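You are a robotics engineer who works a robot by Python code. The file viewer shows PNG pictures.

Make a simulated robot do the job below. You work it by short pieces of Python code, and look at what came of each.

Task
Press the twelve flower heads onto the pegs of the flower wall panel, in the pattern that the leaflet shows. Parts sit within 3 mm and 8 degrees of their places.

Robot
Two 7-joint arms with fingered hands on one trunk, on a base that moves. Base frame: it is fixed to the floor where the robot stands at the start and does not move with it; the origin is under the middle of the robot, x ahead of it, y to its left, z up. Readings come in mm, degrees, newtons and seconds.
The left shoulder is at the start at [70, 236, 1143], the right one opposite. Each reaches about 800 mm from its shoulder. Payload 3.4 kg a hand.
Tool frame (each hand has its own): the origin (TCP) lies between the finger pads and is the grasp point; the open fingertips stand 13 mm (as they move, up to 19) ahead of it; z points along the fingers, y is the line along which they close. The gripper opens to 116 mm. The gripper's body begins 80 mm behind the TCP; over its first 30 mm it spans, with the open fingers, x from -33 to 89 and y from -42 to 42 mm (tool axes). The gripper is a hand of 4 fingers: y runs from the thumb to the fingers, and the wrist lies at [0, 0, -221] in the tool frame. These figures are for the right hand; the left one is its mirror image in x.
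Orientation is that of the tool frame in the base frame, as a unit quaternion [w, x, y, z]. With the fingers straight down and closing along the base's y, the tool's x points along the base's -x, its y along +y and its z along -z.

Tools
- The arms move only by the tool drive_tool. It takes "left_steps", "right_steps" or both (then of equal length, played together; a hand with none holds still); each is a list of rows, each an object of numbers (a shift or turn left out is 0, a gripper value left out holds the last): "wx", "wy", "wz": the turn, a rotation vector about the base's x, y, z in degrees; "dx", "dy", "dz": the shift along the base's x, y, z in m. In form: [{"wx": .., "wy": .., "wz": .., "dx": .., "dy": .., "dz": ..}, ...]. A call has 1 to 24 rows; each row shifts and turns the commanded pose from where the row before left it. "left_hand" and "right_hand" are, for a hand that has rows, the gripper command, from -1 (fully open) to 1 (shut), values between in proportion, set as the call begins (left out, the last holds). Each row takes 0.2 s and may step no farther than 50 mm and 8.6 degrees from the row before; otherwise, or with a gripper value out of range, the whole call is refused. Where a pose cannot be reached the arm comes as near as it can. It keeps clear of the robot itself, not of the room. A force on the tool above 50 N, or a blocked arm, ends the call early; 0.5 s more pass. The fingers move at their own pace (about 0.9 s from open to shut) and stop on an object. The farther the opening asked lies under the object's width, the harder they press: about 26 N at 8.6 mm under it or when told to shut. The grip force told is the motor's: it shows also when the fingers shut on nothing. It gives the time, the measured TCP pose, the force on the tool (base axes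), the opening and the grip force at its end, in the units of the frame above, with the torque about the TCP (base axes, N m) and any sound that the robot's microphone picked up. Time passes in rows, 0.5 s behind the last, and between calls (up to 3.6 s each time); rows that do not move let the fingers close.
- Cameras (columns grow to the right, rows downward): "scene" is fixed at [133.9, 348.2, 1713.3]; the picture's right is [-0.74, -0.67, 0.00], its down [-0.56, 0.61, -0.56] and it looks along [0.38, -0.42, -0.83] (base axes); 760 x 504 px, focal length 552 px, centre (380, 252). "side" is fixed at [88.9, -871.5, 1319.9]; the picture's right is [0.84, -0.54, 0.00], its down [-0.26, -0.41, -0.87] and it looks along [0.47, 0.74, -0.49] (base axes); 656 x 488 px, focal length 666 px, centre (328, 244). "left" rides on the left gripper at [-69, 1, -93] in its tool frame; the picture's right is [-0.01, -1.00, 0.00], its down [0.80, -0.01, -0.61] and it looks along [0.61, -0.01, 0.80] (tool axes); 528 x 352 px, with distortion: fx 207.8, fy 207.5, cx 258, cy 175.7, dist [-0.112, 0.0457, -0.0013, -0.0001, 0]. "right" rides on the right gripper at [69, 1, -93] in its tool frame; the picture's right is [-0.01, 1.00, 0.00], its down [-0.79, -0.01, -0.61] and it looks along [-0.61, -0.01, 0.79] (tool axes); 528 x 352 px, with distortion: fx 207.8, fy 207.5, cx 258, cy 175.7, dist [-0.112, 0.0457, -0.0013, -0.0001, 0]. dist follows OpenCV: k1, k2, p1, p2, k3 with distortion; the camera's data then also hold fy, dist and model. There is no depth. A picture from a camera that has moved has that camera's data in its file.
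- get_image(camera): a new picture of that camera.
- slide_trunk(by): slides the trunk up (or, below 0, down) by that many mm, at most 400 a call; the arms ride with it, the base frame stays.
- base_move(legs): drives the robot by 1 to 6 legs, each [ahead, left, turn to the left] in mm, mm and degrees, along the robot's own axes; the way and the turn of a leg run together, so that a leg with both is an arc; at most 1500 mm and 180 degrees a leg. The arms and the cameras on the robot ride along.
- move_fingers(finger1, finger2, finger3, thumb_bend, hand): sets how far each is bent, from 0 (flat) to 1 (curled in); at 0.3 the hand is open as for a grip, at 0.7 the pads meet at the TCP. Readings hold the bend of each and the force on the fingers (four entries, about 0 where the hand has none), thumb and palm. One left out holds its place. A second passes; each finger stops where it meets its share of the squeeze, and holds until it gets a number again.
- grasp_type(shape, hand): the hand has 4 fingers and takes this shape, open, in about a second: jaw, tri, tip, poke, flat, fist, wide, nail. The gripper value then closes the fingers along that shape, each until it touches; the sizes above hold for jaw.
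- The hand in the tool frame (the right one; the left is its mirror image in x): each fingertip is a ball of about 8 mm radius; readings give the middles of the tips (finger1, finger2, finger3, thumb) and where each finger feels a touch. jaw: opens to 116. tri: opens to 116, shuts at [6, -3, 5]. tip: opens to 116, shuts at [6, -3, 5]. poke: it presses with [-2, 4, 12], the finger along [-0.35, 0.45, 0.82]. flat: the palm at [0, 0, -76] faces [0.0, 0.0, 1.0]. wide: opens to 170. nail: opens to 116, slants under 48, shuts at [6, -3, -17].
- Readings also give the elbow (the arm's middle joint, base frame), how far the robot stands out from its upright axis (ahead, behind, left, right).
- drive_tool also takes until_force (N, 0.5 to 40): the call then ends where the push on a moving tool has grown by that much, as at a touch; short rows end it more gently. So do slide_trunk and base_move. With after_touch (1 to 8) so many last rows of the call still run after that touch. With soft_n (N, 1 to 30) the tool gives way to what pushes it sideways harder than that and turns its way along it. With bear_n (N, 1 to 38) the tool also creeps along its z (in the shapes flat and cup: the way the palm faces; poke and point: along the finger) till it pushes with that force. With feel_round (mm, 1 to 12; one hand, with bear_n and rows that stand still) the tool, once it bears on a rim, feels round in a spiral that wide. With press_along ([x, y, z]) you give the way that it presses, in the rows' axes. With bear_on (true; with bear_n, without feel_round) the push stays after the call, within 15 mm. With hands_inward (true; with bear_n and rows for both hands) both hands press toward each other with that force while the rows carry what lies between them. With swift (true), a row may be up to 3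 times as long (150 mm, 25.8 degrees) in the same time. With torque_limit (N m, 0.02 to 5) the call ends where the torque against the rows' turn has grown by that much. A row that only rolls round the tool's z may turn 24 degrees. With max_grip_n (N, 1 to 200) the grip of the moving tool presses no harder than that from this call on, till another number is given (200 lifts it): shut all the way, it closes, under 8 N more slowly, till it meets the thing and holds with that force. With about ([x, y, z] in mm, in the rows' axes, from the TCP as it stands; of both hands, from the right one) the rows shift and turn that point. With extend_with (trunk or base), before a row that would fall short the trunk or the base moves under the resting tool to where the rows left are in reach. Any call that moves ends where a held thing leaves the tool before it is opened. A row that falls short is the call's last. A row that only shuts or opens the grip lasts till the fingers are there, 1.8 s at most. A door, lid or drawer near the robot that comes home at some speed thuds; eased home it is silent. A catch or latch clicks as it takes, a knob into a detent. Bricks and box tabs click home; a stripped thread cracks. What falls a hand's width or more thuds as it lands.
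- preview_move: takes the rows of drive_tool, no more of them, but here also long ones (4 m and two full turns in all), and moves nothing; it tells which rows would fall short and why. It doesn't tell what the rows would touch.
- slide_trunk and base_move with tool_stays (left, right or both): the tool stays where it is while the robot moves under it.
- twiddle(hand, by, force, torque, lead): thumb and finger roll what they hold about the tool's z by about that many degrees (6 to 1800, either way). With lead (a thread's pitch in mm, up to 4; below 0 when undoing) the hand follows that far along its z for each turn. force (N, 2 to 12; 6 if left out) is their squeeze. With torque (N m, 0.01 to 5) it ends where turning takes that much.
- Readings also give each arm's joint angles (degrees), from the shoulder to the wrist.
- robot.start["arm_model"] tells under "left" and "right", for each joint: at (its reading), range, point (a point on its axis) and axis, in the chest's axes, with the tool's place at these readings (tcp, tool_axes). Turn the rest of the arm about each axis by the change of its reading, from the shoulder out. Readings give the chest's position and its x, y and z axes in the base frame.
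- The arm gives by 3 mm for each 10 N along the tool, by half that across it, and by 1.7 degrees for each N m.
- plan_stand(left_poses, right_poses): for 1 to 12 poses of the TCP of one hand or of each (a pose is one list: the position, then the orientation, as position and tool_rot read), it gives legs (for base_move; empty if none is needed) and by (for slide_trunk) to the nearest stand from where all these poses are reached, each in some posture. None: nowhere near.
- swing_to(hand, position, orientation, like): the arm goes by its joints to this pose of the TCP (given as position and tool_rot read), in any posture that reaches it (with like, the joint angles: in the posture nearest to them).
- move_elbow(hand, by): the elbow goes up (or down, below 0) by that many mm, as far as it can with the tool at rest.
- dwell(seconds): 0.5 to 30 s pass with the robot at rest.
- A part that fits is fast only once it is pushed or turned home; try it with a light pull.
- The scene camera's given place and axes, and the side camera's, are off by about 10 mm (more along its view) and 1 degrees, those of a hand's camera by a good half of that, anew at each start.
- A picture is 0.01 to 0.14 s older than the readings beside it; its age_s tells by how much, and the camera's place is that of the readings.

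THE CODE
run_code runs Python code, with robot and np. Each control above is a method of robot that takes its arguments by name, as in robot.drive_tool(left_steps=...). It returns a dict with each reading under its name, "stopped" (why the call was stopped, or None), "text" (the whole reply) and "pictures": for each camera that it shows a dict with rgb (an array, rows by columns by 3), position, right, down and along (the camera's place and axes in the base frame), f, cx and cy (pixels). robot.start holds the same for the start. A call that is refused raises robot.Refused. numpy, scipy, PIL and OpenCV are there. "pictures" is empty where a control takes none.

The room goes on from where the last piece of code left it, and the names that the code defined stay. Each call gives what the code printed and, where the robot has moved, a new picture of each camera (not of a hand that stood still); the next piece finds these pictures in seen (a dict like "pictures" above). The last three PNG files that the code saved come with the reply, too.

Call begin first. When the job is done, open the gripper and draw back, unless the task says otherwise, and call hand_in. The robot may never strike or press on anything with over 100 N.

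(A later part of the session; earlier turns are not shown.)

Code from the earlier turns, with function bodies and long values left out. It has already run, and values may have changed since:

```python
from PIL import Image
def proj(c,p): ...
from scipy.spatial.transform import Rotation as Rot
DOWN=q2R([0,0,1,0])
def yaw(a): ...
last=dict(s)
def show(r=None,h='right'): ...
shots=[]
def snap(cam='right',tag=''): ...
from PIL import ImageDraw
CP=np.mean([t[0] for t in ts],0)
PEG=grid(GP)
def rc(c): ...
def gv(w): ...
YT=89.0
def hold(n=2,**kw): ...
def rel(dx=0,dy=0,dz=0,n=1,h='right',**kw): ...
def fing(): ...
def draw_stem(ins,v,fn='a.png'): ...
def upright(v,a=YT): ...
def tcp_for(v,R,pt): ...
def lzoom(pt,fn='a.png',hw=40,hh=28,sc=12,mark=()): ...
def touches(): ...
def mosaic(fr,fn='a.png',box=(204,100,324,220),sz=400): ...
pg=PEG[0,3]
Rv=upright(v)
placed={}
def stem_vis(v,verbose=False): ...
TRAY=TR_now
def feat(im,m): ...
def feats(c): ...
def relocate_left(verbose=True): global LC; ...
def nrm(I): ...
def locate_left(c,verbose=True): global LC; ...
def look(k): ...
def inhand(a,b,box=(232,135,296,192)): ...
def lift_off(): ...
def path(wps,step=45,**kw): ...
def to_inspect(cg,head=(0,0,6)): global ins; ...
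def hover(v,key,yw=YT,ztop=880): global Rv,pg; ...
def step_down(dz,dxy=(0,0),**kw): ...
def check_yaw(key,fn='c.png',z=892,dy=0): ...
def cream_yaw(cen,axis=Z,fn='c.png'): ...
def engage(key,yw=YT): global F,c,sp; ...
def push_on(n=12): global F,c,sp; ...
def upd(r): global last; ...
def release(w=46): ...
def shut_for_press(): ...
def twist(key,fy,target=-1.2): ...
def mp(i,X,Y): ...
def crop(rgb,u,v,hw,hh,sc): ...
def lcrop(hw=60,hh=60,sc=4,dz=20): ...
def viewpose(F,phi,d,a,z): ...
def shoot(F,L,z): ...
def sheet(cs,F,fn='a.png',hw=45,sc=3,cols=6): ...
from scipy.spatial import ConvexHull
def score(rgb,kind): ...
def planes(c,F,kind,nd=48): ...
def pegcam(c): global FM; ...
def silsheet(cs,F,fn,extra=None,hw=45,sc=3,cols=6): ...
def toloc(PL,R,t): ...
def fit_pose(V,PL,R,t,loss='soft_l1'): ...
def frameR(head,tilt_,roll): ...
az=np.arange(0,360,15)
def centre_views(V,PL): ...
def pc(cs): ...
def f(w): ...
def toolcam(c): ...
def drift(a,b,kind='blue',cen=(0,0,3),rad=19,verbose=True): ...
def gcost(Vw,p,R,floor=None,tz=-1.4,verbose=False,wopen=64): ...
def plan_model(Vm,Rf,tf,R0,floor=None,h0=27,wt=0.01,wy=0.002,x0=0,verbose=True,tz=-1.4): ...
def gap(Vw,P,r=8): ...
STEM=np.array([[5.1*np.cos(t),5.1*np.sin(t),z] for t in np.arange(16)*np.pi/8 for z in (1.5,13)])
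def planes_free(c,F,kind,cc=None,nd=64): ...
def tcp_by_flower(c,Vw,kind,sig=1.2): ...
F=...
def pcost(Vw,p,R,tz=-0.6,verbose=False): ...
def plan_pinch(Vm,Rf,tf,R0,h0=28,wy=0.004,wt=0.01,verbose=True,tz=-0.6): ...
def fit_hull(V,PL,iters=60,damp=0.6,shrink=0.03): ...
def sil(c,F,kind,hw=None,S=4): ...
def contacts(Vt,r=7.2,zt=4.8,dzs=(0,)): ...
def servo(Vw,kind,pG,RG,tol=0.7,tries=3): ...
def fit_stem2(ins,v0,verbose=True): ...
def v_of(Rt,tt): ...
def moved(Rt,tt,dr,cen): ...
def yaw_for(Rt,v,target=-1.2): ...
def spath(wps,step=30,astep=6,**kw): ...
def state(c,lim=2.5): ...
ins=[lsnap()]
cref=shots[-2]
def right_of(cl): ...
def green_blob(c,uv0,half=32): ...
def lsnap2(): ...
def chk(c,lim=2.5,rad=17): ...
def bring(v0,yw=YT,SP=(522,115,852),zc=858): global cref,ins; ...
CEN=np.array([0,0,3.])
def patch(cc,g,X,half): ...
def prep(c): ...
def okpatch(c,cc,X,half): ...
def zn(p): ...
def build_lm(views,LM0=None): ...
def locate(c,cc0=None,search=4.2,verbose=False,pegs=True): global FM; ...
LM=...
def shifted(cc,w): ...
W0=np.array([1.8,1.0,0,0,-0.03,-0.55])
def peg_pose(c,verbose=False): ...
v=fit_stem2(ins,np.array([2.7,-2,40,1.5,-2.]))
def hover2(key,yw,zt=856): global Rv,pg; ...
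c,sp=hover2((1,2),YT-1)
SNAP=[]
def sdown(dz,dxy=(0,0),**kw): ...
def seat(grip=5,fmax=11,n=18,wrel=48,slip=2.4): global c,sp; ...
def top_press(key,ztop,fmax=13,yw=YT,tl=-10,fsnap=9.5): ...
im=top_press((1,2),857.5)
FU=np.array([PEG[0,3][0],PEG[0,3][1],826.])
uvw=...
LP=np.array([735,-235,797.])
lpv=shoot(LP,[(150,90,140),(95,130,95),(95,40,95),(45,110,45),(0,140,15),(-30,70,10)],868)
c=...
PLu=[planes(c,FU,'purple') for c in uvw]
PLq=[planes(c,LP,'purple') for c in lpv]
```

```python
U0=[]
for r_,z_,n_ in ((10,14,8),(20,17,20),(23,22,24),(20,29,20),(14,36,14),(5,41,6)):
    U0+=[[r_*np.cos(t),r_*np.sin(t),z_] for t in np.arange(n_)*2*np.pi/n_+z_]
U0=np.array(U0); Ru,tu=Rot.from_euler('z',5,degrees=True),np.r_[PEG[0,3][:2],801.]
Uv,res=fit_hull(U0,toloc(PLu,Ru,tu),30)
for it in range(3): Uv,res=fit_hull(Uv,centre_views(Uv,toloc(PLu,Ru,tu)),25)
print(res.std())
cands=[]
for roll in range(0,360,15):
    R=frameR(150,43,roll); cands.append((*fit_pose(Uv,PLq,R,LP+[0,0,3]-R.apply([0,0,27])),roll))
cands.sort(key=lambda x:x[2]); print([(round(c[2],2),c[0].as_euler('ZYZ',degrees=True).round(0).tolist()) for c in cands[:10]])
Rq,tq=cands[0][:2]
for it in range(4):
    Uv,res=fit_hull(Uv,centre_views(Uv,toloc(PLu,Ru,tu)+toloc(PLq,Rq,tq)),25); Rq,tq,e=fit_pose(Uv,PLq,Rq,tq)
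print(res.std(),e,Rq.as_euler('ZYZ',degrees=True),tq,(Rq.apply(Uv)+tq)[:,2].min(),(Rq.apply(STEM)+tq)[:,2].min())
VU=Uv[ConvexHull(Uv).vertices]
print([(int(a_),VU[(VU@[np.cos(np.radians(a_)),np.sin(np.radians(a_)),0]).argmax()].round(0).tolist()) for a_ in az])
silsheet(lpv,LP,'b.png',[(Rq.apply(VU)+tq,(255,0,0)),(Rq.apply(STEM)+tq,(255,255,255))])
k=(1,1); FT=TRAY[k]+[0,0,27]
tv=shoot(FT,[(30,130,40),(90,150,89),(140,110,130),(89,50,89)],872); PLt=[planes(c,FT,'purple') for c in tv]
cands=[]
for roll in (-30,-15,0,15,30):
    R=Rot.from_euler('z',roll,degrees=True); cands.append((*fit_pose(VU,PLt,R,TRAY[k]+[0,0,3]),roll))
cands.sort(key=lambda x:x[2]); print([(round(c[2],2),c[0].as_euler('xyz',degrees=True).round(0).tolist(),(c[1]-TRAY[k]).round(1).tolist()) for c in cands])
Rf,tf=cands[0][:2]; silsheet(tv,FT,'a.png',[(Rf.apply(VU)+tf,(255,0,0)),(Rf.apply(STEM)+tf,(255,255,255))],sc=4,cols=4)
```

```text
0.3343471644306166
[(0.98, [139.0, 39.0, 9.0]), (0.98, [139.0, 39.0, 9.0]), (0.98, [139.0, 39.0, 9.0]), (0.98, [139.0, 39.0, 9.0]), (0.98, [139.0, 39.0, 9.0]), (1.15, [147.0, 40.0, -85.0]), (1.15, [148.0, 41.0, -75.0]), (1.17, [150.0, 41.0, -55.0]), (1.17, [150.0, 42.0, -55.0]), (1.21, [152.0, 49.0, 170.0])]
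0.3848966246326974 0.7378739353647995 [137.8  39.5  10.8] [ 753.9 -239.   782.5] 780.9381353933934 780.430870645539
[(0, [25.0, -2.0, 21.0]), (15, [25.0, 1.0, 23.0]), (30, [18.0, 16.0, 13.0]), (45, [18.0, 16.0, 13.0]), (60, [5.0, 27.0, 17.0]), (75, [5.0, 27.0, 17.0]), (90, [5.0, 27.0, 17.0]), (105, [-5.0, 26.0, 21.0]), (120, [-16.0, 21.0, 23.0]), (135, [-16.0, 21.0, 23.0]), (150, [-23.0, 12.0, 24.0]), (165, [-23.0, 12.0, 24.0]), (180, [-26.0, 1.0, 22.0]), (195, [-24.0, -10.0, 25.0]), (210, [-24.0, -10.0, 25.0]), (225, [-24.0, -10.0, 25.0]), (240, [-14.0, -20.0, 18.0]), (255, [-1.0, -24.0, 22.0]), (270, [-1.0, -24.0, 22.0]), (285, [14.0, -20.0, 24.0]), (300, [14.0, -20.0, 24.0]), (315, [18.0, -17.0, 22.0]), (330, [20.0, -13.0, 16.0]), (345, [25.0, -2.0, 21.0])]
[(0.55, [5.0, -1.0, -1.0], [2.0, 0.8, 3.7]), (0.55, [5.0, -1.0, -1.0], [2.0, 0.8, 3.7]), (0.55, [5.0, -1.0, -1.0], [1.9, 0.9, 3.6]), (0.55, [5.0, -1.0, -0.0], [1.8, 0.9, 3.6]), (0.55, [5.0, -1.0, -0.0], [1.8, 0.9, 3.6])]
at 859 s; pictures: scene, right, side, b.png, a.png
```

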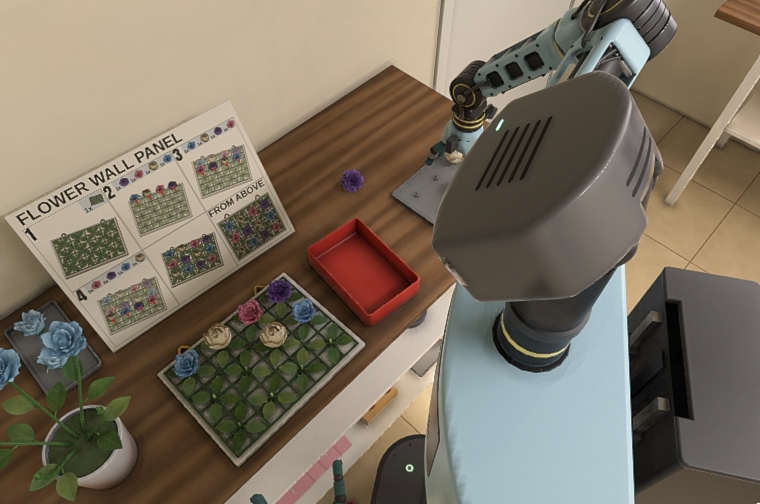

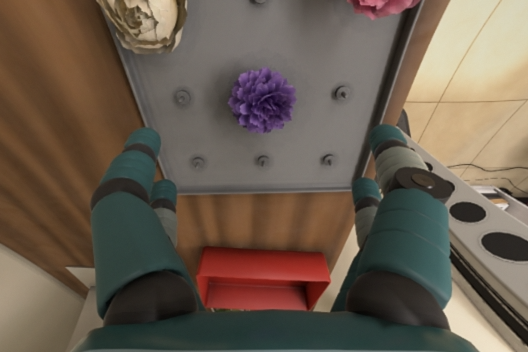

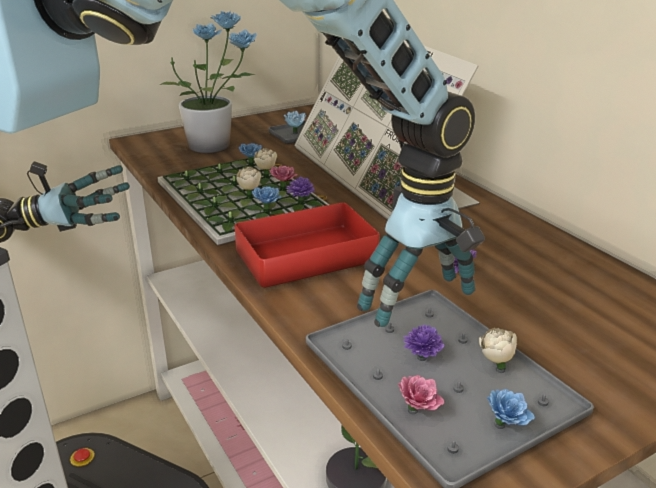

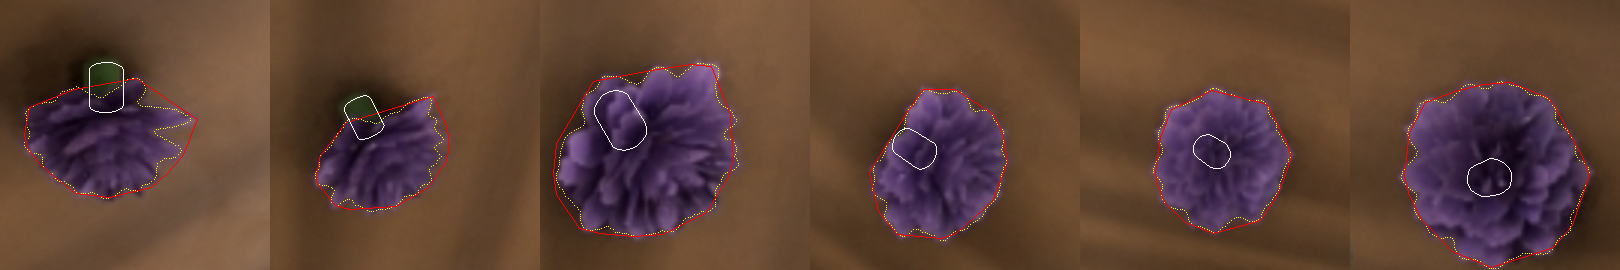

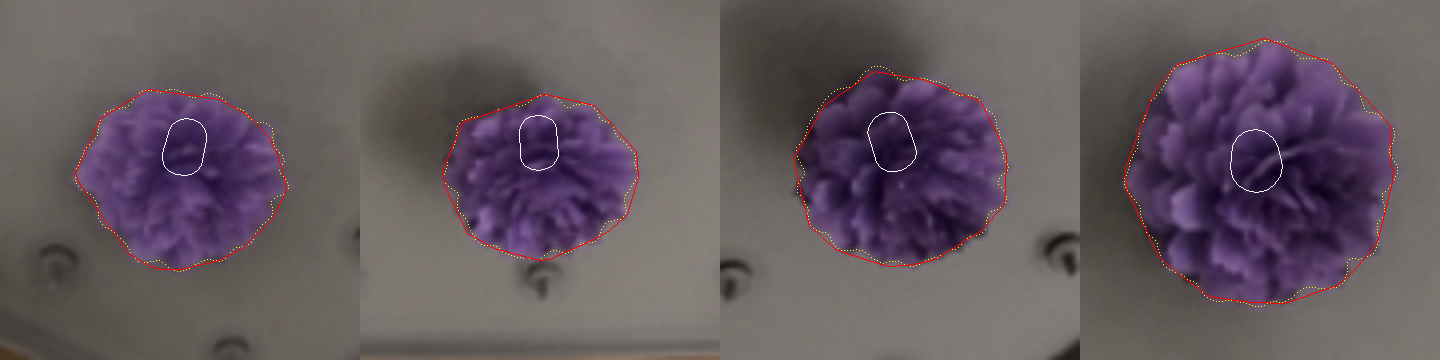

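```python
ZBrose=[1.3,2.0,-0.6,-0.7]; ZB=[0.5,0.7,-0.2,-0.2]
res_={}
for a_ in (74,82,89,96,104):
    p_,R_,cst=plan_model(VU,Rf,tf,Rf*yaw(a_),h0=20,wy=0.05,tz=-0.7,verbose=a_==89); res_[a_]=(p_,R_,cst); print(a_,round(cst,1),(p_-tf).round(1),(R_*DOWN.inv()).as_euler('xyz',degrees=True).round(0))
```

```text
74 2.5 [-2.2 -3.  27.3] [ 2. -3. 74.]
82 1.7 [-1.9 -5.1 27. ] [-2. -7. 81.]
y [ 21.8  27.8 -25.9 -23.1] 
 touch [[-4.7, -5.3, -1.0], [3.7, -5.9, -1.9], [3.3, 6.4, 0.0], [-4.8, 5.3, -0.7]] 
 z at 2 higher [ 0.4 -1.7  0.1  0.8] 2 lower [-2.3 -1.9 -0.  -1.5] floor gap 0 cost 2.5
 w [ 0.7  1.1 -0.4  1.3 -0.2 -0.5] stem in tool [-2.6  0.8 25.2] [0. 0. 1.]
89 2.6 [-0.9 -4.9 24.8] [-4. -5. 89.]
96 2.1 [-0.8 -5.3 23.6] [-6. -5. 94.]
104 2.4 [-1.  -0.7 22.7] [ -4.   0. 104.]
at 859 s; pictures: none, as the robot has not moved
```

```python
pG,RG,cst=plan_model(VU,Rf,tf,Rf*yaw(88),h0=21,wy=0.05,wt=0.04,tz=-0.7); print((pG-tf).round(1),(RG*DOWN.inv()).as_euler('xyz',degrees=True).round(0))
Vw=Rf.apply(VU)+tf; ax=RG.apply([0,0,1.])
path([(pG-ax*55,RG),(pG-ax*30,RG)],step=20,right_hand=gv(58),max_grip_n=1.5); hold(1)
c0,p=servo(Vw,'purple',pG,RG,tries=2)
hold(1,right_hand=1,max_grip_n=1.5); fing(); touches(); hold(2); fing(); touches(); cg=snap()
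CEN=np.array([0,0,-3.]); drift(c0,cg,cen=CEN); mosaic([c0,cg],sz=500)
```

```text
y [ 22.   27.7 -26.  -24.1] 
 touch [[-4.9, -5.2, -0.8], [3.6, -6.0, -1.8], [3.3, 6.4, 0.0], [-4.7, 5.4, -0.6]] 
 z at 2 higher [ 0.3 -0.8  0.1  0.8] 2 lower [-2.2 -2.2  0.  -1.2] floor gap 0 cost 2.5
 w [ 0.1  1.6 -0.3  0.6 -1.1 -0.3] stem in tool [-1.3 -0.2 26.1] [0. 0. 1.]
[-1.4 -4.5 25.7] [-2. -7. 88.]
  err [  2.1   3.7 -28.6] corr [ 0.4  0.5 -0. ] fit 0.33 rot [-0.1  0.1  0.1]
  err [-0.2 -1.  -0.2] corr [-0.   0.5 -0.6] fit 0.37 rot [0.  0.1 0.1]
  err [0.2 0.2 0.8] corr [-0.5  0.9 -0.2] fit 0.37 rot [-0.1  0.1  0.1]
w 33.6 g 1.4 ff [1.5, 1.6, 1.6, 0.0, 1.8, 0.0] tips [[19.1, 22.2, 5.1], [-18.6, 29.6, 3.9], [-19.4, -27.0, 4.5], [18.9, -23.0, 4.5]] F [0.2, -0.3, 1.1] T [0.01, 0.01, 0.01]
     touch-tip [[-4.6, -4.6, -3.8], [2.9, -4.8, -1.2], [5.5, 5.3, 0.6], [-4.9, 5.1, 0.3]]
w 33.2 g 1.5 ff [1.4, 1.6, 1.7, 0.1, 1.7, 0.0] tips [[19.1, 22.2, 5.1], [-18.6, 29.6, 3.9], [-18.6, -26.0, 5.3], [18.9, -23.0, 4.5]] F [0.3, -0.5, -1.0] T [0.0, 0.01, -0.01]
     touch-tip [[-4.3, -4.3, -3.1], [2.6, -4.7, -1.1], [5.1, 4.8, -0.7], [-5.1, 5.1, -0.2]]
  drift mm [ 0.4  0.7 -0.5] deg [-1.5 -0.1  1.8] res 0.1
at 865 s; pictures: scene, right, side, a.png
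```

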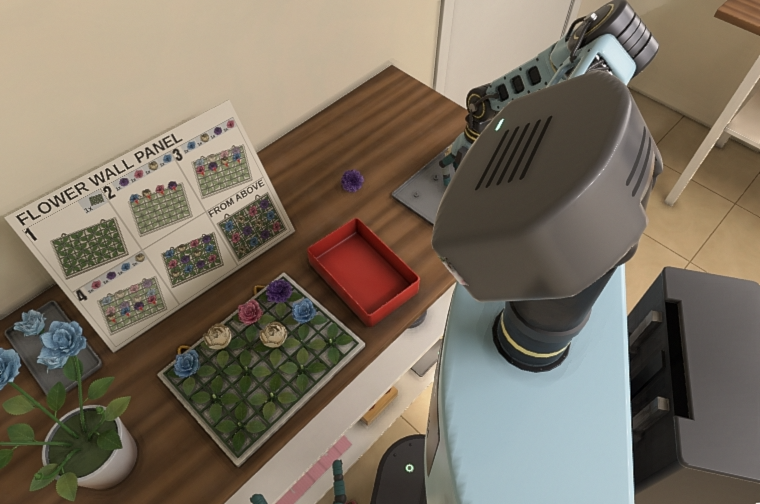

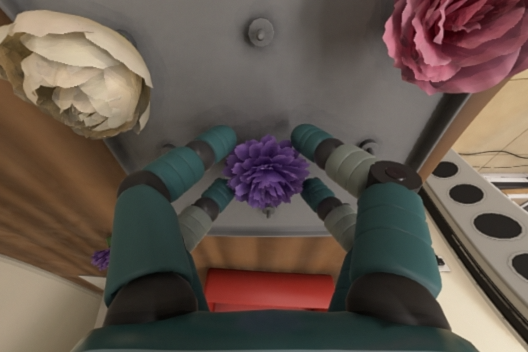

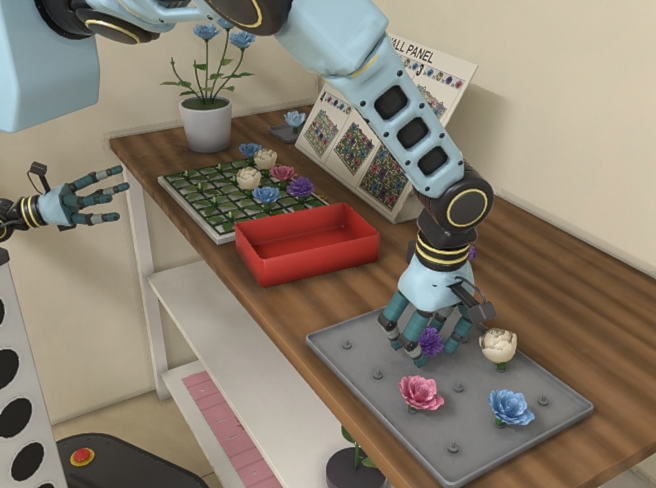

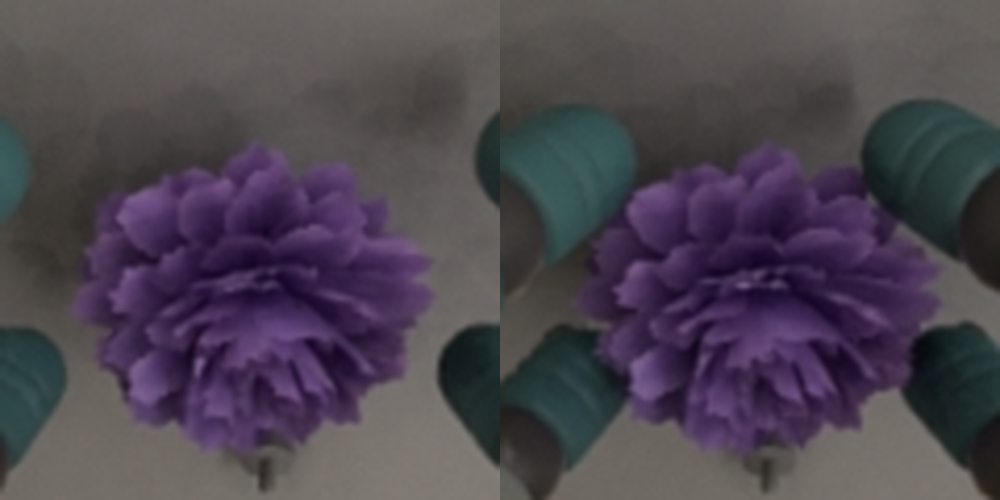

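```python
def inhand_pose(c0,p,Rf,tf,c):
    Rt0=c0['tR'].inv()*Rf; tt0=c0['tR'].inv().apply(tf-p); return moved(Rt0,tt0,drift(c0,c,cen=CEN,verbose=False),CEN)
lift_off(); c=snap(); chk(c)
Rt,tt=inhand_pose(c0,p,Rf,tf,c); v0=v_of(Rt,tt); ya=yaw_for(Rt,v0,-1.7); print(v0,ya)
bring(v0,ya); Rt,tt=inhand_pose(c0,p,Rf,tf,cref); v0=v_of(Rt,tt)
v=fit_stem2(ins,v0); draw_stem(ins,v,'b.png')
assert np.linalg.norm(v[:3]-v0[:3])<4
R1=upright(v,ya); spath([(tcp_for(v,R1,[515,180,860]),R1)])
c,sp=hover2((1,1),ya,860)
lzoom(pg+[0,0,10],'a.png',hw=30,hh=28,mark=[pg,sp]);
```

```text
drift mm [ 0.   0.2 -0.1] deg [-0.2  0.1  0.1] res 0.05
   ff [1.5 1.6 1.5 1.7]     touch-tip [[-4.4, -5.3, -3.5], [3.8, -6.6, -0.3], [4.5, 4.6, -0.5], [-4.8, 5.3, 0.8]]
[-1.3  1.1 23.2  1.9  2.9] 88.9099452710118
  drift mm [ 0.2  0.2 -0.4] deg [-0.3  0.1  0.1] res 0.05
   ff [1.5 1.6 1.6 1.8]     touch-tip [[-3.8, -4.9, -2.3], [4.3, -5.7, -1.3], [5.0, 4.9, -0.4], [-5.7, 4.8, -0.2]]
   lm 17 pegs 1 w [1.86, 0.69, -0.5, -0.03, -0.08, -0.6] med 0.2
  drift mm [-0.2 -0.1 -0.4] deg [-1.4  0.6  0.9] res 0.16
   ff [1.4 1.6 1.7 1.9]     touch-tip [[-4.0, -5.0, -0.8], [4.0, -6.1, -0.7], [4.4, 5.3, -0.6], [-5.4, 3.5, 1.7]]
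   lm 12 pegs 2 w [0.99, 0.69, 0.05, -0.0, 0.01, -0.56] med 0.09
  drift mm [-0.4  0.  -0.2] deg [-2.1  0.1  0.9] res 0.14
   ff [1.4 1.8 1.7 1.9]     touch-tip [[-4.2, -5.2, -0.5], [4.2, -6.5, -0.4], [4.8, 5.4, 0.4], [-5.1, 5.1, 1.6]]
stem [-1.26, 2.57, 23.15, 6.59, 5.13] model [-1.5, 1.4, 23.0, 1.9, 3.9] r 4.92 rms 0.13 n [32, 30] off [-0.  -0.  -0.1  0.  -0.   0.1]
   lm 7 pegs 2 w [2.6, 1.49, 0.46, -0.02, -0.04, -0.55] med 0.31
hover [ 0.7 -0.  12.1]
      [ 1.  -0.7  9.1]
      [ 0.  -0.7  8.3]
      [ 0.2 -0.7  8.3]
      [-1.3  1.1  6.3]
  drift mm [ 0.  -0.1 -0.1] deg [-0.5  0.1  0.1] res 0.05
at 881 s; pictures: scene, right, side, b.png, a.png
```

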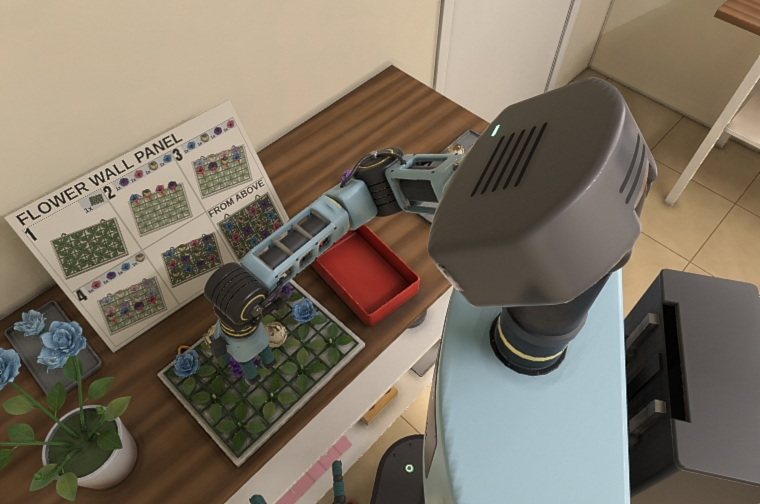

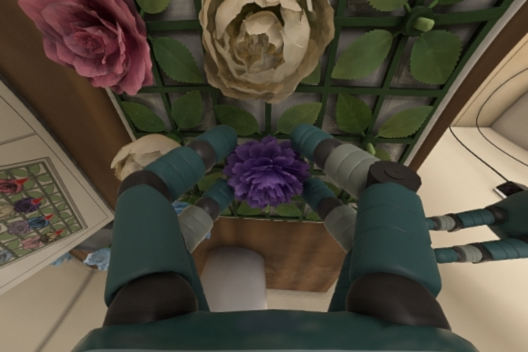

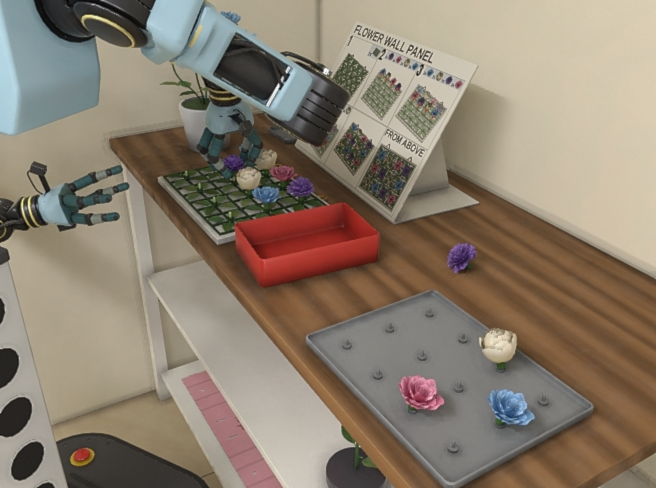

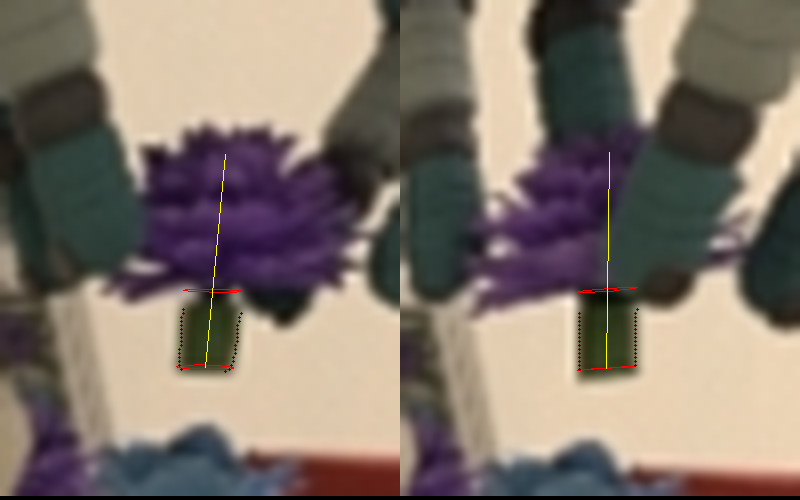

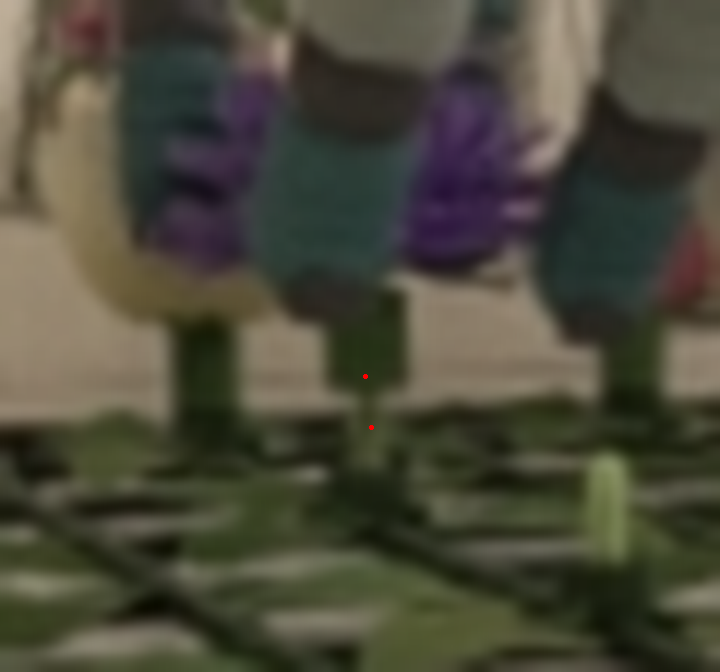

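```python
hold(1); c,sp=stem_vis(v,True); print(sp-pg)
e=(pg-sp)[:2]
if np.linalg.norm(e)>0.8: rel(e[0]*0.6,e[1]*0.6,0); c,sp=stem_vis(v,True); print(sp-pg)
assert np.linalg.norm((sp-pg)[:2])<1.3
sp[2]-=1.0
seat(3.5,wrel=50)
```

```text
lm 6 pegs 1 w [3.19, -0.11, 0.72, -0.05, -0.09, -0.56] med 0.9
[-0.3  1.   7.4]
   lm 6 pegs 1 w [3.28, -0.22, 1.23, -0.08, -0.13, -0.56] med 0.51
[-0.2  0.9  8. ]
stem [0.1 0.  6. ] F [-0.  0.  1.] ff [1.2 1.  1.9 1.4] drift [-0.1 -0.4 -0.7] [-2. -1.  2.]
stem [-1.   0.3  5.1] F [0.9 0.8 2.8] ff [0.8 0.9 2.6 1.6] drift [-0.4 -0.7 -0.9] [-3. -2.  2.]
stem [-0.6  0.4  4.7] F [1.8 1.  3. ] ff [1.6 2.6 3.7 3. ] drift [-0.7 -0.8 -1.4] [-3. -2.  2.]
stem [ 1.4 -0.4  4.8] F [1.  0.5 4.4] ff [1.5 2.5 3.9 3.1] drift [-0.8 -1.1 -2.1] [-4. -2.  3.]
     touch-tip [[-3.3, -4.2, -3.9], [3.7, -5.5, -2.2], [3.6, 4.9, 0.4], [-4.4, 2.9, 0.9]]
STILL HELD no snap
at 884 s; pictures: scene, side, a.png
```

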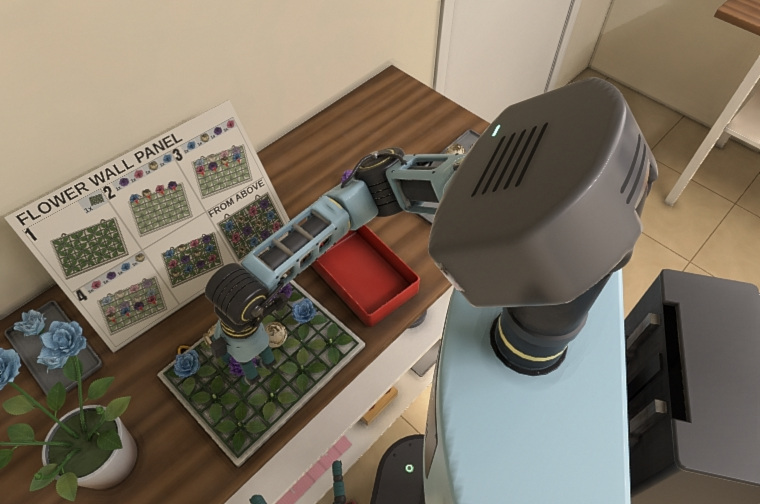

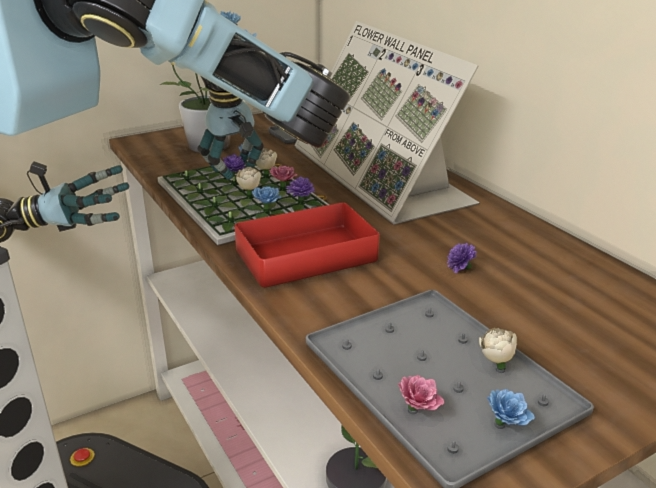

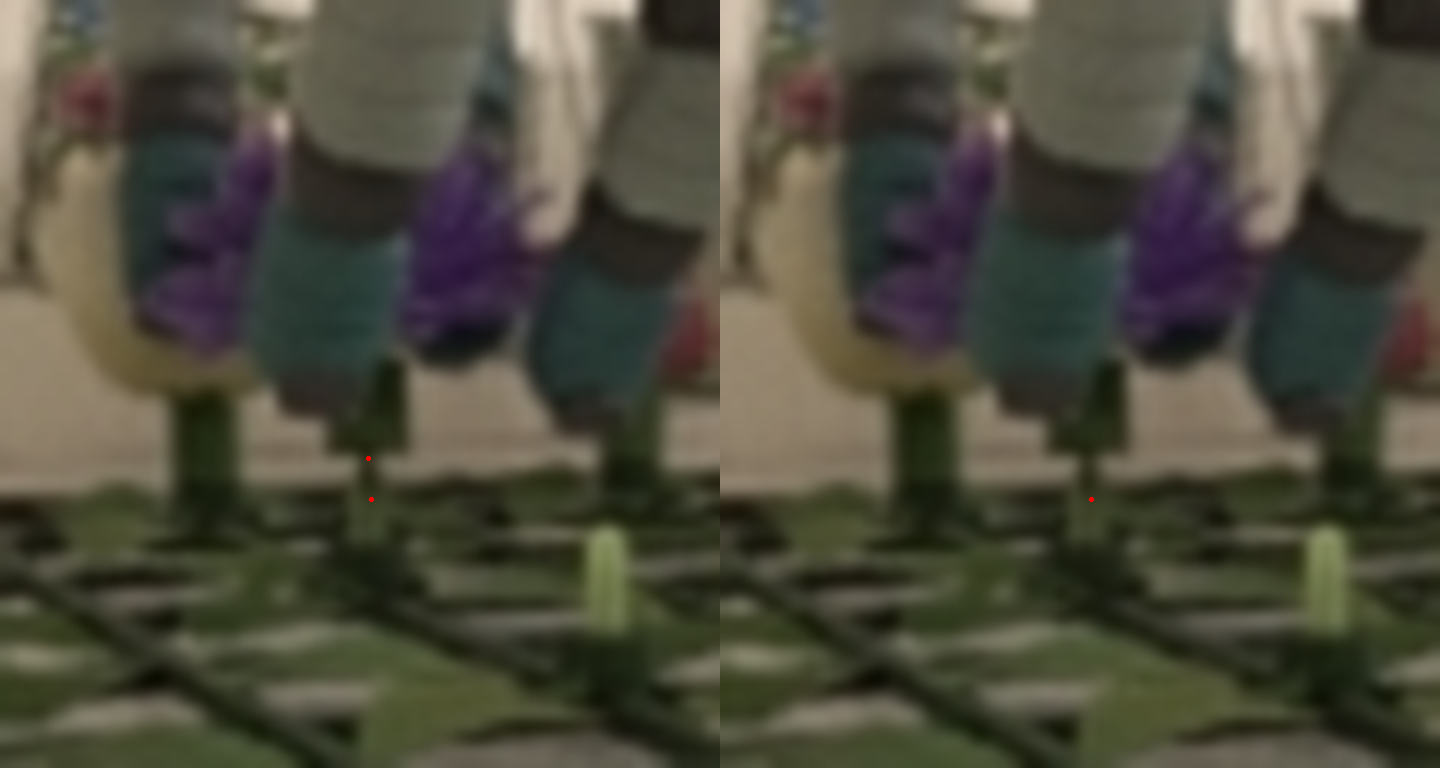

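```python
rel(0,0,6,max_grip_n=1.5); c=snap(); drift(cref,c,cen=CEN); fing(); touches()
rel(0,0,40,n=3)
Rt,tt=inhand_pose(c0,p,Rf,tf,snap()); v0=v_of(Rt,tt); cg=shots[-1]
SP=np.array([522,115,856.]); T=lambda R_,pt:(tcp_for(v0,R_,pt),R_)
spath([T(upright(v0,ya+20),[515,190,860]),T(upright(v0,ya+80),SP)]); ins=[lsnap2()]; chk(shots[-2])
spath([T(upright(v0,ya),SP)]); ins.append(lsnap2()); cref=shots[-2]; chk(cref)
Rt,tt=inhand_pose(c0,p,Rf,tf,cref); v0=v_of(Rt,tt); v_prev=v.copy(); v=fit_stem2(ins,v0); draw_stem(ins,v,'b.png')
```

```text
drift mm [-0.6 -0.6 -1.4] deg [-4.7 -1.4  3.2] res 0.22
w 30.2 g 1.7 ff [1.3, 1.4, 1.8, 0.0, 1.5, 0.0] tips [[19.1, 20.3, 4.7], [-19.1, 28.6, 4.5], [-19.1, -25.1, 5.3], [19.2, -20.4, 3.3]] F [0.9, -0.3, 0.6] T [0.02, 0.0, -0.02]
     touch-tip [[-3.8, -4.4, -4.5], [4.0, -4.5, -1.1], [5.4, 5.3, -1.5], [-4.3, 4.6, 0.0]]
   lm 20 pegs 1 w [2.9, 0.39, -1.2, -0.06, -0.1, -0.5] med 0.13
  drift mm [-0.1 -0.1 -0.3] deg [-0.  -0.1  0.3] res 0.09
   ff [0.9 1.3 1.3 1.4]     touch-tip [[-3.7, -4.4, -4.3], [4.5, -4.2, -1.6], [5.5, 5.4, -1.1], [-3.5, 4.8, -0.2]]
   lm 13 pegs 3 w [2.33, 0.92, -0.78, 0.01, -0.05, -0.58] med 0.11
  drift mm [-0.  -0.1 -0.3] deg [-0.5 -0.   0.6] res 0.08
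   ff [0.9 1.2 1.2 1.3]     touch-tip [[-4.2, -4.4, -5.4], [4.3, -4.6, -1.2], [5.5, 4.2, -1.1], [-4.6, 5.6, 0.2]]
stem [-1.29, 6.45, 22.45, 0.83, 10.15] model [-1.7, 3.5, 19.9, 1.0, 9.9] r 4.86 rms 0.16 n [8, 9] off [-0. -0.  0.  0. -0. -0.]
at 893 s; pictures: scene, right, side, b.png
```

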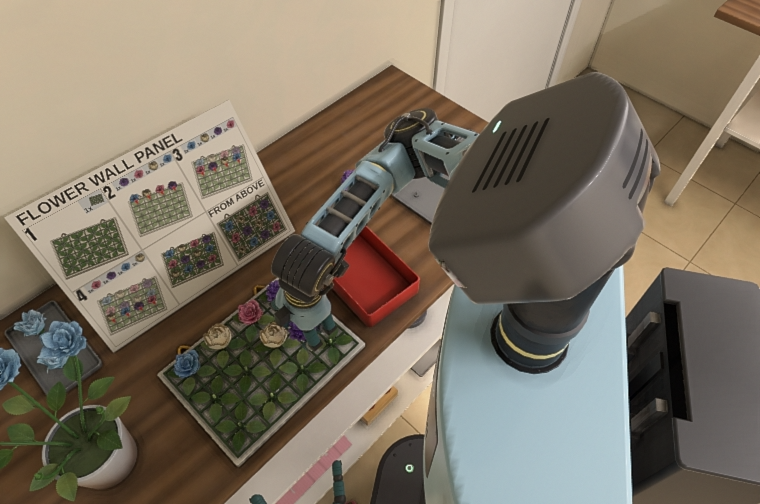

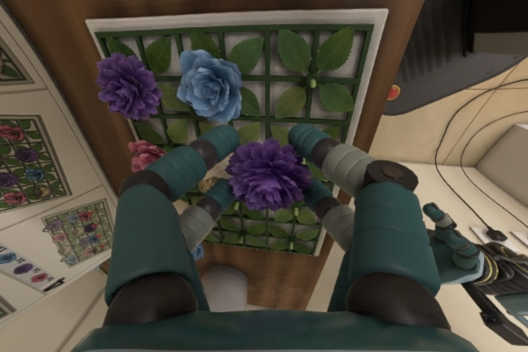

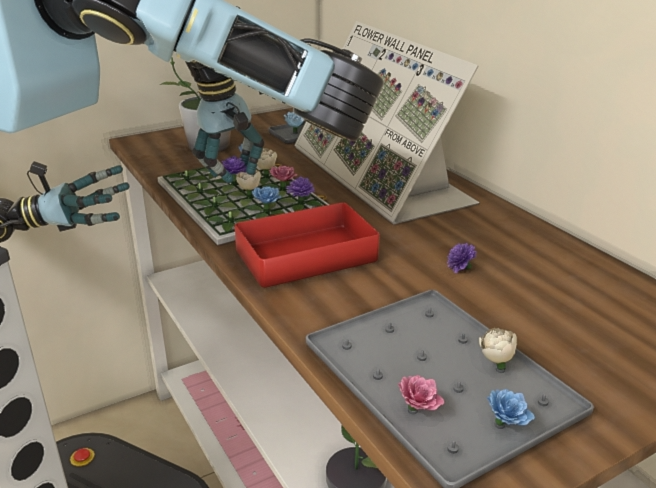

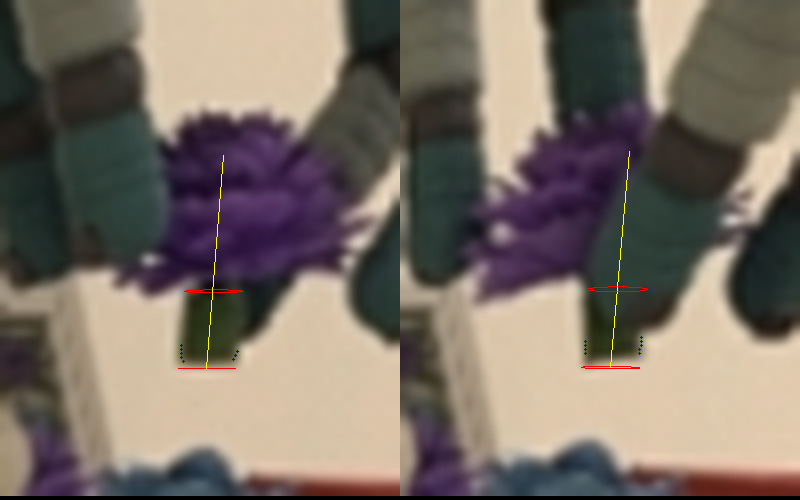

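```python
rs=[s for s in shots if s['cam']=='right']
near=[s for s in rs[-25:] if abs(s['tp'][1]-221)<8 and s['tp'][2]<850]; print(len(near))
_LM=LM
for s in near:
    LM=_LM; a_=locate(s,pegs=False); LM=[]; b_=locate(s,pegs=1.5); LM=_LM; c_=locate(s,pegs=1.5)
    print(((s['tp']+s['position']-s['tR'].apply(CP))/2).round(1),'lm',a_[2],a_[1][:3].round(1),'pegs',b_[2],b_[1][:3].round(1),'both',c_[1][:3].round(1))
s=near[3]; cc=shifted(rc(s),W0); im=Image.fromarray(s['rgb']).crop((60,0,480,240)).resize((1470,840),Image.BICUBIC); D=ImageDraw.Draw(im)
for X,T_ in LM:
    q=(np.array(proj(cc,X))-[60,0]+0.5)*3.5; ok=okpatch(s,cc,X,9) is not None; D.ellipse([q[0]-3,q[1]-3,q[0]+3,q[1]+3],fill=(255,255,0) if ok else (0,0,255))
for X in PEG.reshape(-1,3):
    q=(np.array(proj(cc,X))-[60,0]+0.5)*3.5; D.ellipse([q[0]-3,q[1]-3,q[0]+3,q[1]+3],fill=(255,0,0))
im.save('a.png')
```

```text
12
[566.5 215.5 841.2] lm 7 [2.5 1.3 0.7] pegs 2 [2.6 1.3 0.5] both [2.6 1.5 0.5]
[565.4 217.  838.1] lm 7 [ 2.8 -0.9  1.7] pegs 1 [ 2.7  0.2 -0.5] both [ 3.1 -0.6  0.6]
[564.8 215.9 836.1] lm 5 [ 2.7 -0.7  3. ] pegs 1 [ 2.4  0.8 -0.3] both [3.5 0.4 1.9]
[564.9 215.9 835.9] lm 5 [ 2.7 -1.   3.1] pegs 1 [ 2.5  0.8 -0.4] both [3.6 0.5 2. ]
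[564.7 218.  836.3] lm 5 [ 2.9 -1.6  2.5] pegs 1 [ 2.5 -0.1 -0.5] both [ 2.5 -0.  -0.5]
[564.8 218.2 836.3] lm 6 [ 3.3 -1.1  2.7] pegs 1 [ 2.6  0.  -0.5] both [ 3.2 -0.1  0.7]
[564.8 218.2 836.4] lm 6 [ 3.1 -1.   2.2] pegs 1 [ 2.5 -0.1 -0.5] both [ 3.3 -0.2  1.2]
[564.6 217.1 834.9] lm 6 [ 2.9 -0.3  1.5] pegs 1 [ 2.6  0.8 -0.4] both [3.  0.  0.7]
[564.5 216.5 834.7] lm 5 [ 2.9 -0.4  1.8] pegs 1 [ 2.7  0.8 -0.5] both [ 3.   0.7 -0.1]
[565.  216.6 834.3] lm 6 [2.7 0.8 0. ] pegs 1 [ 2.7  0.6 -0.5] both [ 3.   0.7 -0.1]
[565.6 217.4 833.7] lm 5 [ 2.5 -1.1  1.9] pegs 1 [ 2.7  0.2 -0.6] both [ 3.1 -0.6  0.6]
[564.6 215.8 837.2] lm 5 [2.7 0.3 2. ] pegs 1 [ 2.2  0.9 -0.2] both [2.8 0.7 1.2]
at 893 s; pictures: a.png
```

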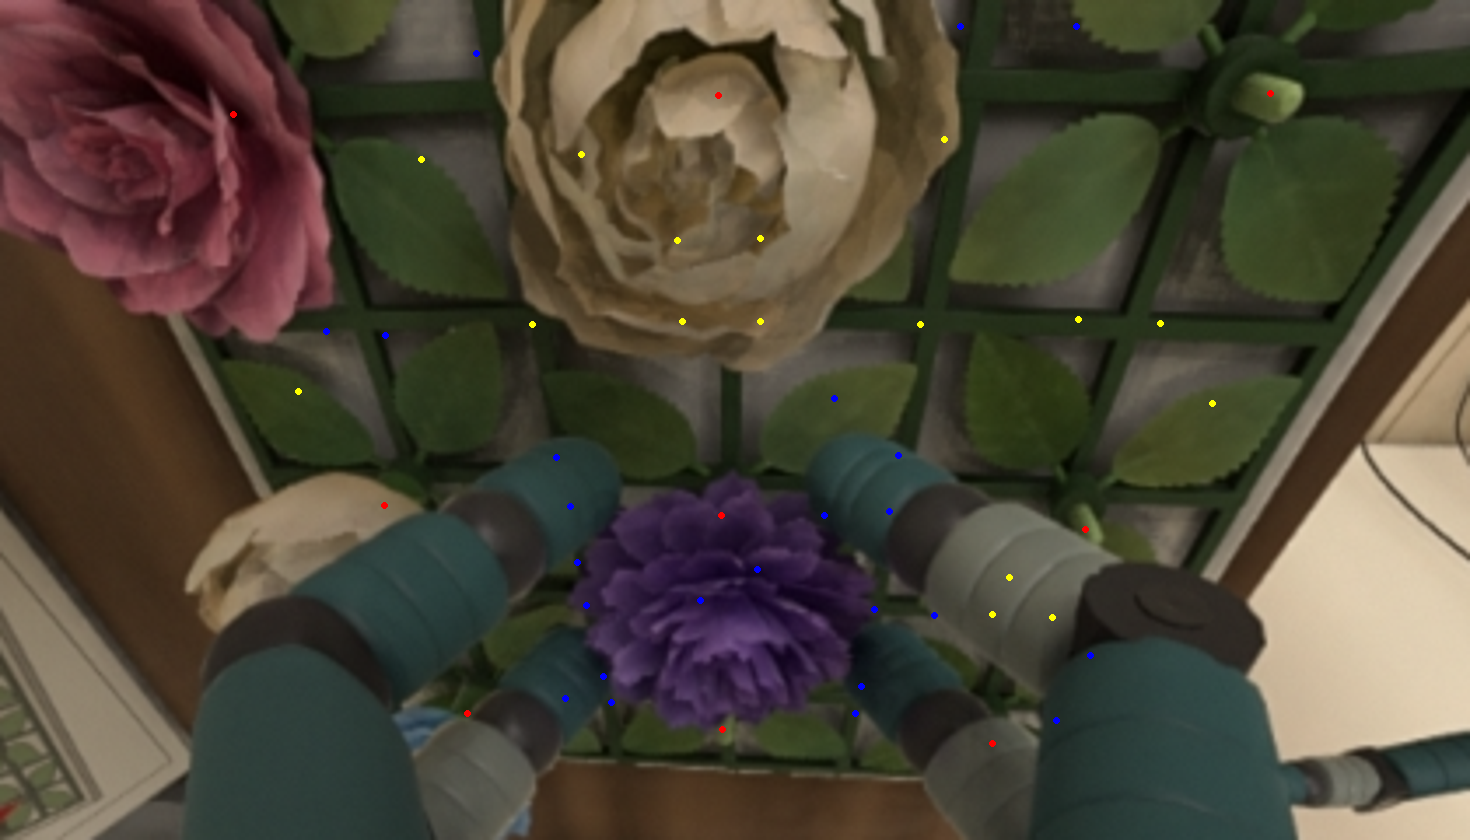

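```python
W0=np.array([2.3,0.8,-0.3,0,-0.03,-0.55]); SIGP=np.array([0.9,0.9,0.4])
v=np.array([-1.35,6.15,21.0,4.5,10.3])
def hover2(key,yw,zt=856):
    global pg,Rv
    pg=PEG[key]; Rv=upright(v,yw)
    spath([(tcp_for(v,Rv,[pg[0]-2.3,pg[1]-1,zt]),Rv),(tcp_for(v,Rv,[pg[0]-2.3,pg[1]-1,830]),Rv)])
    c,sp=stem_vis(v); rel(*(pg+[0,0,13]-sp),n=2)
    c,sp=stem_vis(v,True); print('hover',sp-pg)
    for it in range(5):
        e=(pg-sp)[:2]
        if np.linalg.norm(e)<0.7 and sp[2]-pg[2]<10.3: break
        rel(e[0]*0.6,e[1]*0.6,-min(2.0,max(0,sp[2]-pg[2]-9))); c,sp=stem_vis(v); print('     ',sp-pg)
    drift(cref,c,cen=CEN,rad=16); return c,sp
def touch_in(n=10):
    """down in small steps until a light touch; returns the height of the touch"""
    global c,sp,F
    for it in range(n):
        e=(pg-sp)[:2]; h=sp[2]-pg[2]
        c,sp,F,dr=sdown(1.1,e*0.5 if (h>6 and np.linalg.norm(e)>0.4) else (0,0))
        if F[2]>0.75 or np.linalg.norm(dr[:3])>0.9 or sp[2]-pg[2]<2.5: break
    return lzoom(pg+[0,0,8],'a.png',hw=20,hh=20,sc=18,mark=[pg,sp])
R1=upright(v,ya); spath([(tcp_for(v,R1,[515,185,862]),R1)])
c,sp=hover2((1,1),ya-3,862)
lzoom(pg+[0,0,8],'b.png',hw=20,hh=20,sc=18,mark=[pg,sp]); touch_in();
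```

```text
lm 6 pegs 2 w [3.03, 1.21, 0.61, 0.07, 0.02, -0.62] med 0.3
hover [ 0.9  0.2 13.9]
      [ 0.6  0.2 12.3]
      [ 0.4  0.2 10.7]
      [-0.6 -0.   7.9]
  drift mm [-0.1 -0.1 -0.3] deg [-0.8 -0.1  0.3] res 0.06
stem [-0.4  1.1  6.5] F [-0.  -0.2 -0.3] ff [0.8 1.2 1.2 1.2] drift [-0.1 -0.1 -0.4] [-1. -0.  0.]
stem [0.3 0.4 5.5] F [ 0.   0.2 -0.2] ff [0.8 1.2 1.1 1.2] drift [-0.1 -0.1 -0.3] [-1. -0.  0.]
stem [-0.1  0.4  4.8] F [-0.   0.2  0.2] ff [0.6 1.3 1.2 1.2] drift [-0.1 -0.3 -0.5] [-1. -0.  1.]
stem [0.1 0.  2.3] F [-0.   0.1  0.1] ff [0.4 0.3 0.7 0.2] drift [-1.2 -1.   0.1] [-5. -3.  5.]
at 901 s; pictures: scene, right, side, b.png, a.png
```

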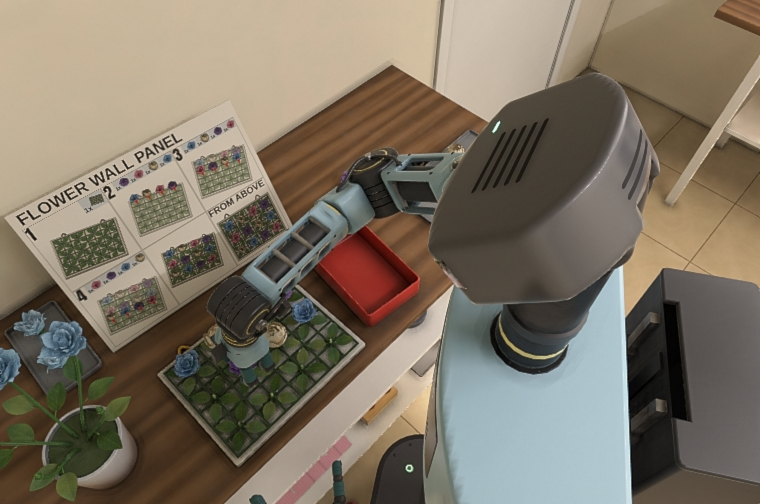

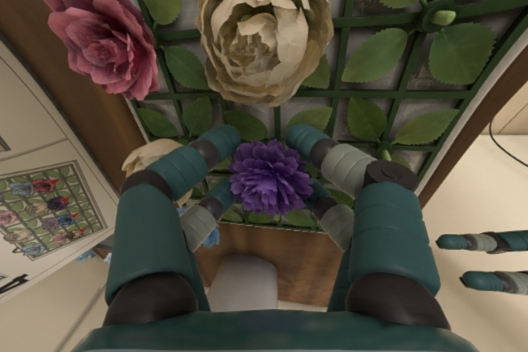

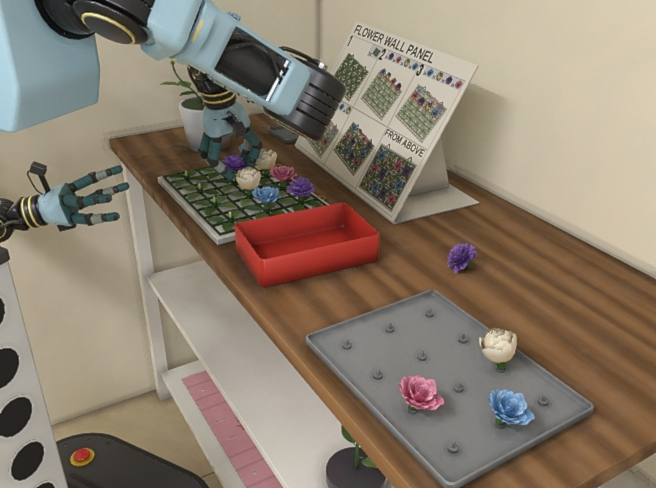

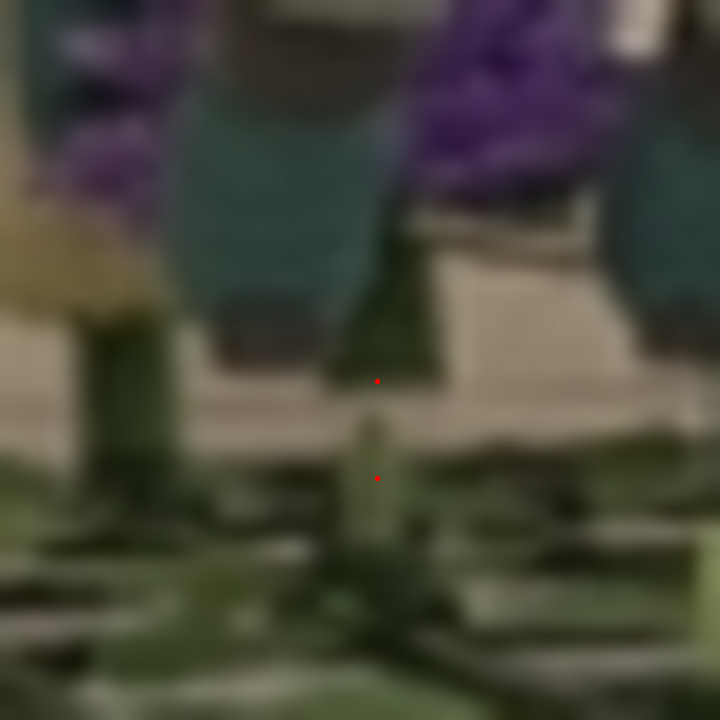

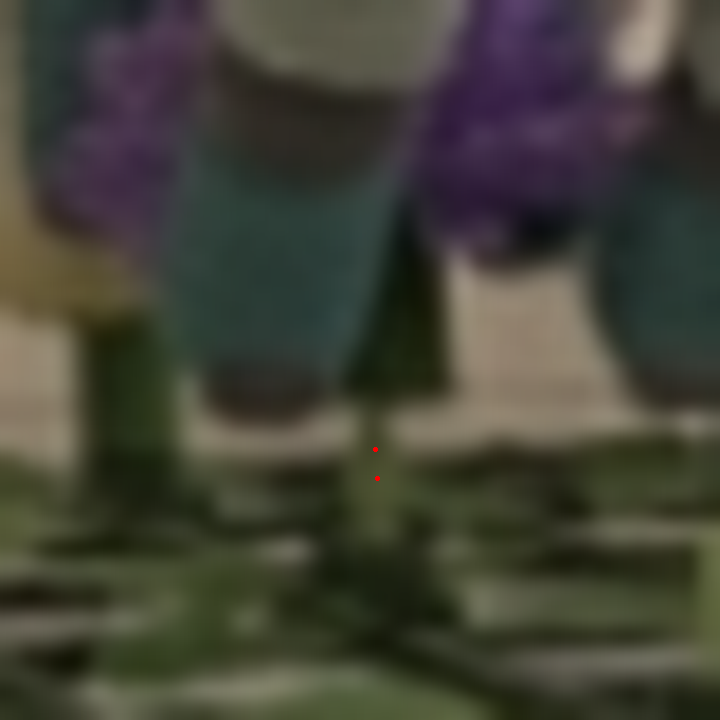

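```python
rel(0,0,12,n=2); fing(); touches(); c=snap(); drift(cref,c,cen=CEN)
lzoom(pg+[0,0,30],'b.png',hw=40,hh=36,sc=10,mark=[pg]); mosaic([cref,c],sz=500)
```

```text
w 28.5 g 1.3 ff [0.3, 0.1, 0.7, 0.1, 0.1, 0.0] tips [[19.0, 18.9, 4.4], [-19.4, 27.9, 4.1], [-19.1, -22.3, 4.5], [18.4, -20.5, 3.9]] F [-0.4, -0.7, -0.1] T [-0.03, 0.01, -0.01]
     touch-tip [[-3.0, -1.5, -11.1], None, [5.6, 6.4, -1.2], None]
  drift mm [-0.9 -0.6 -0.8] deg [-7.2 -2.9  6. ] res 0.33
at 902 s; pictures: scene, right, side, b.png, a.png
```

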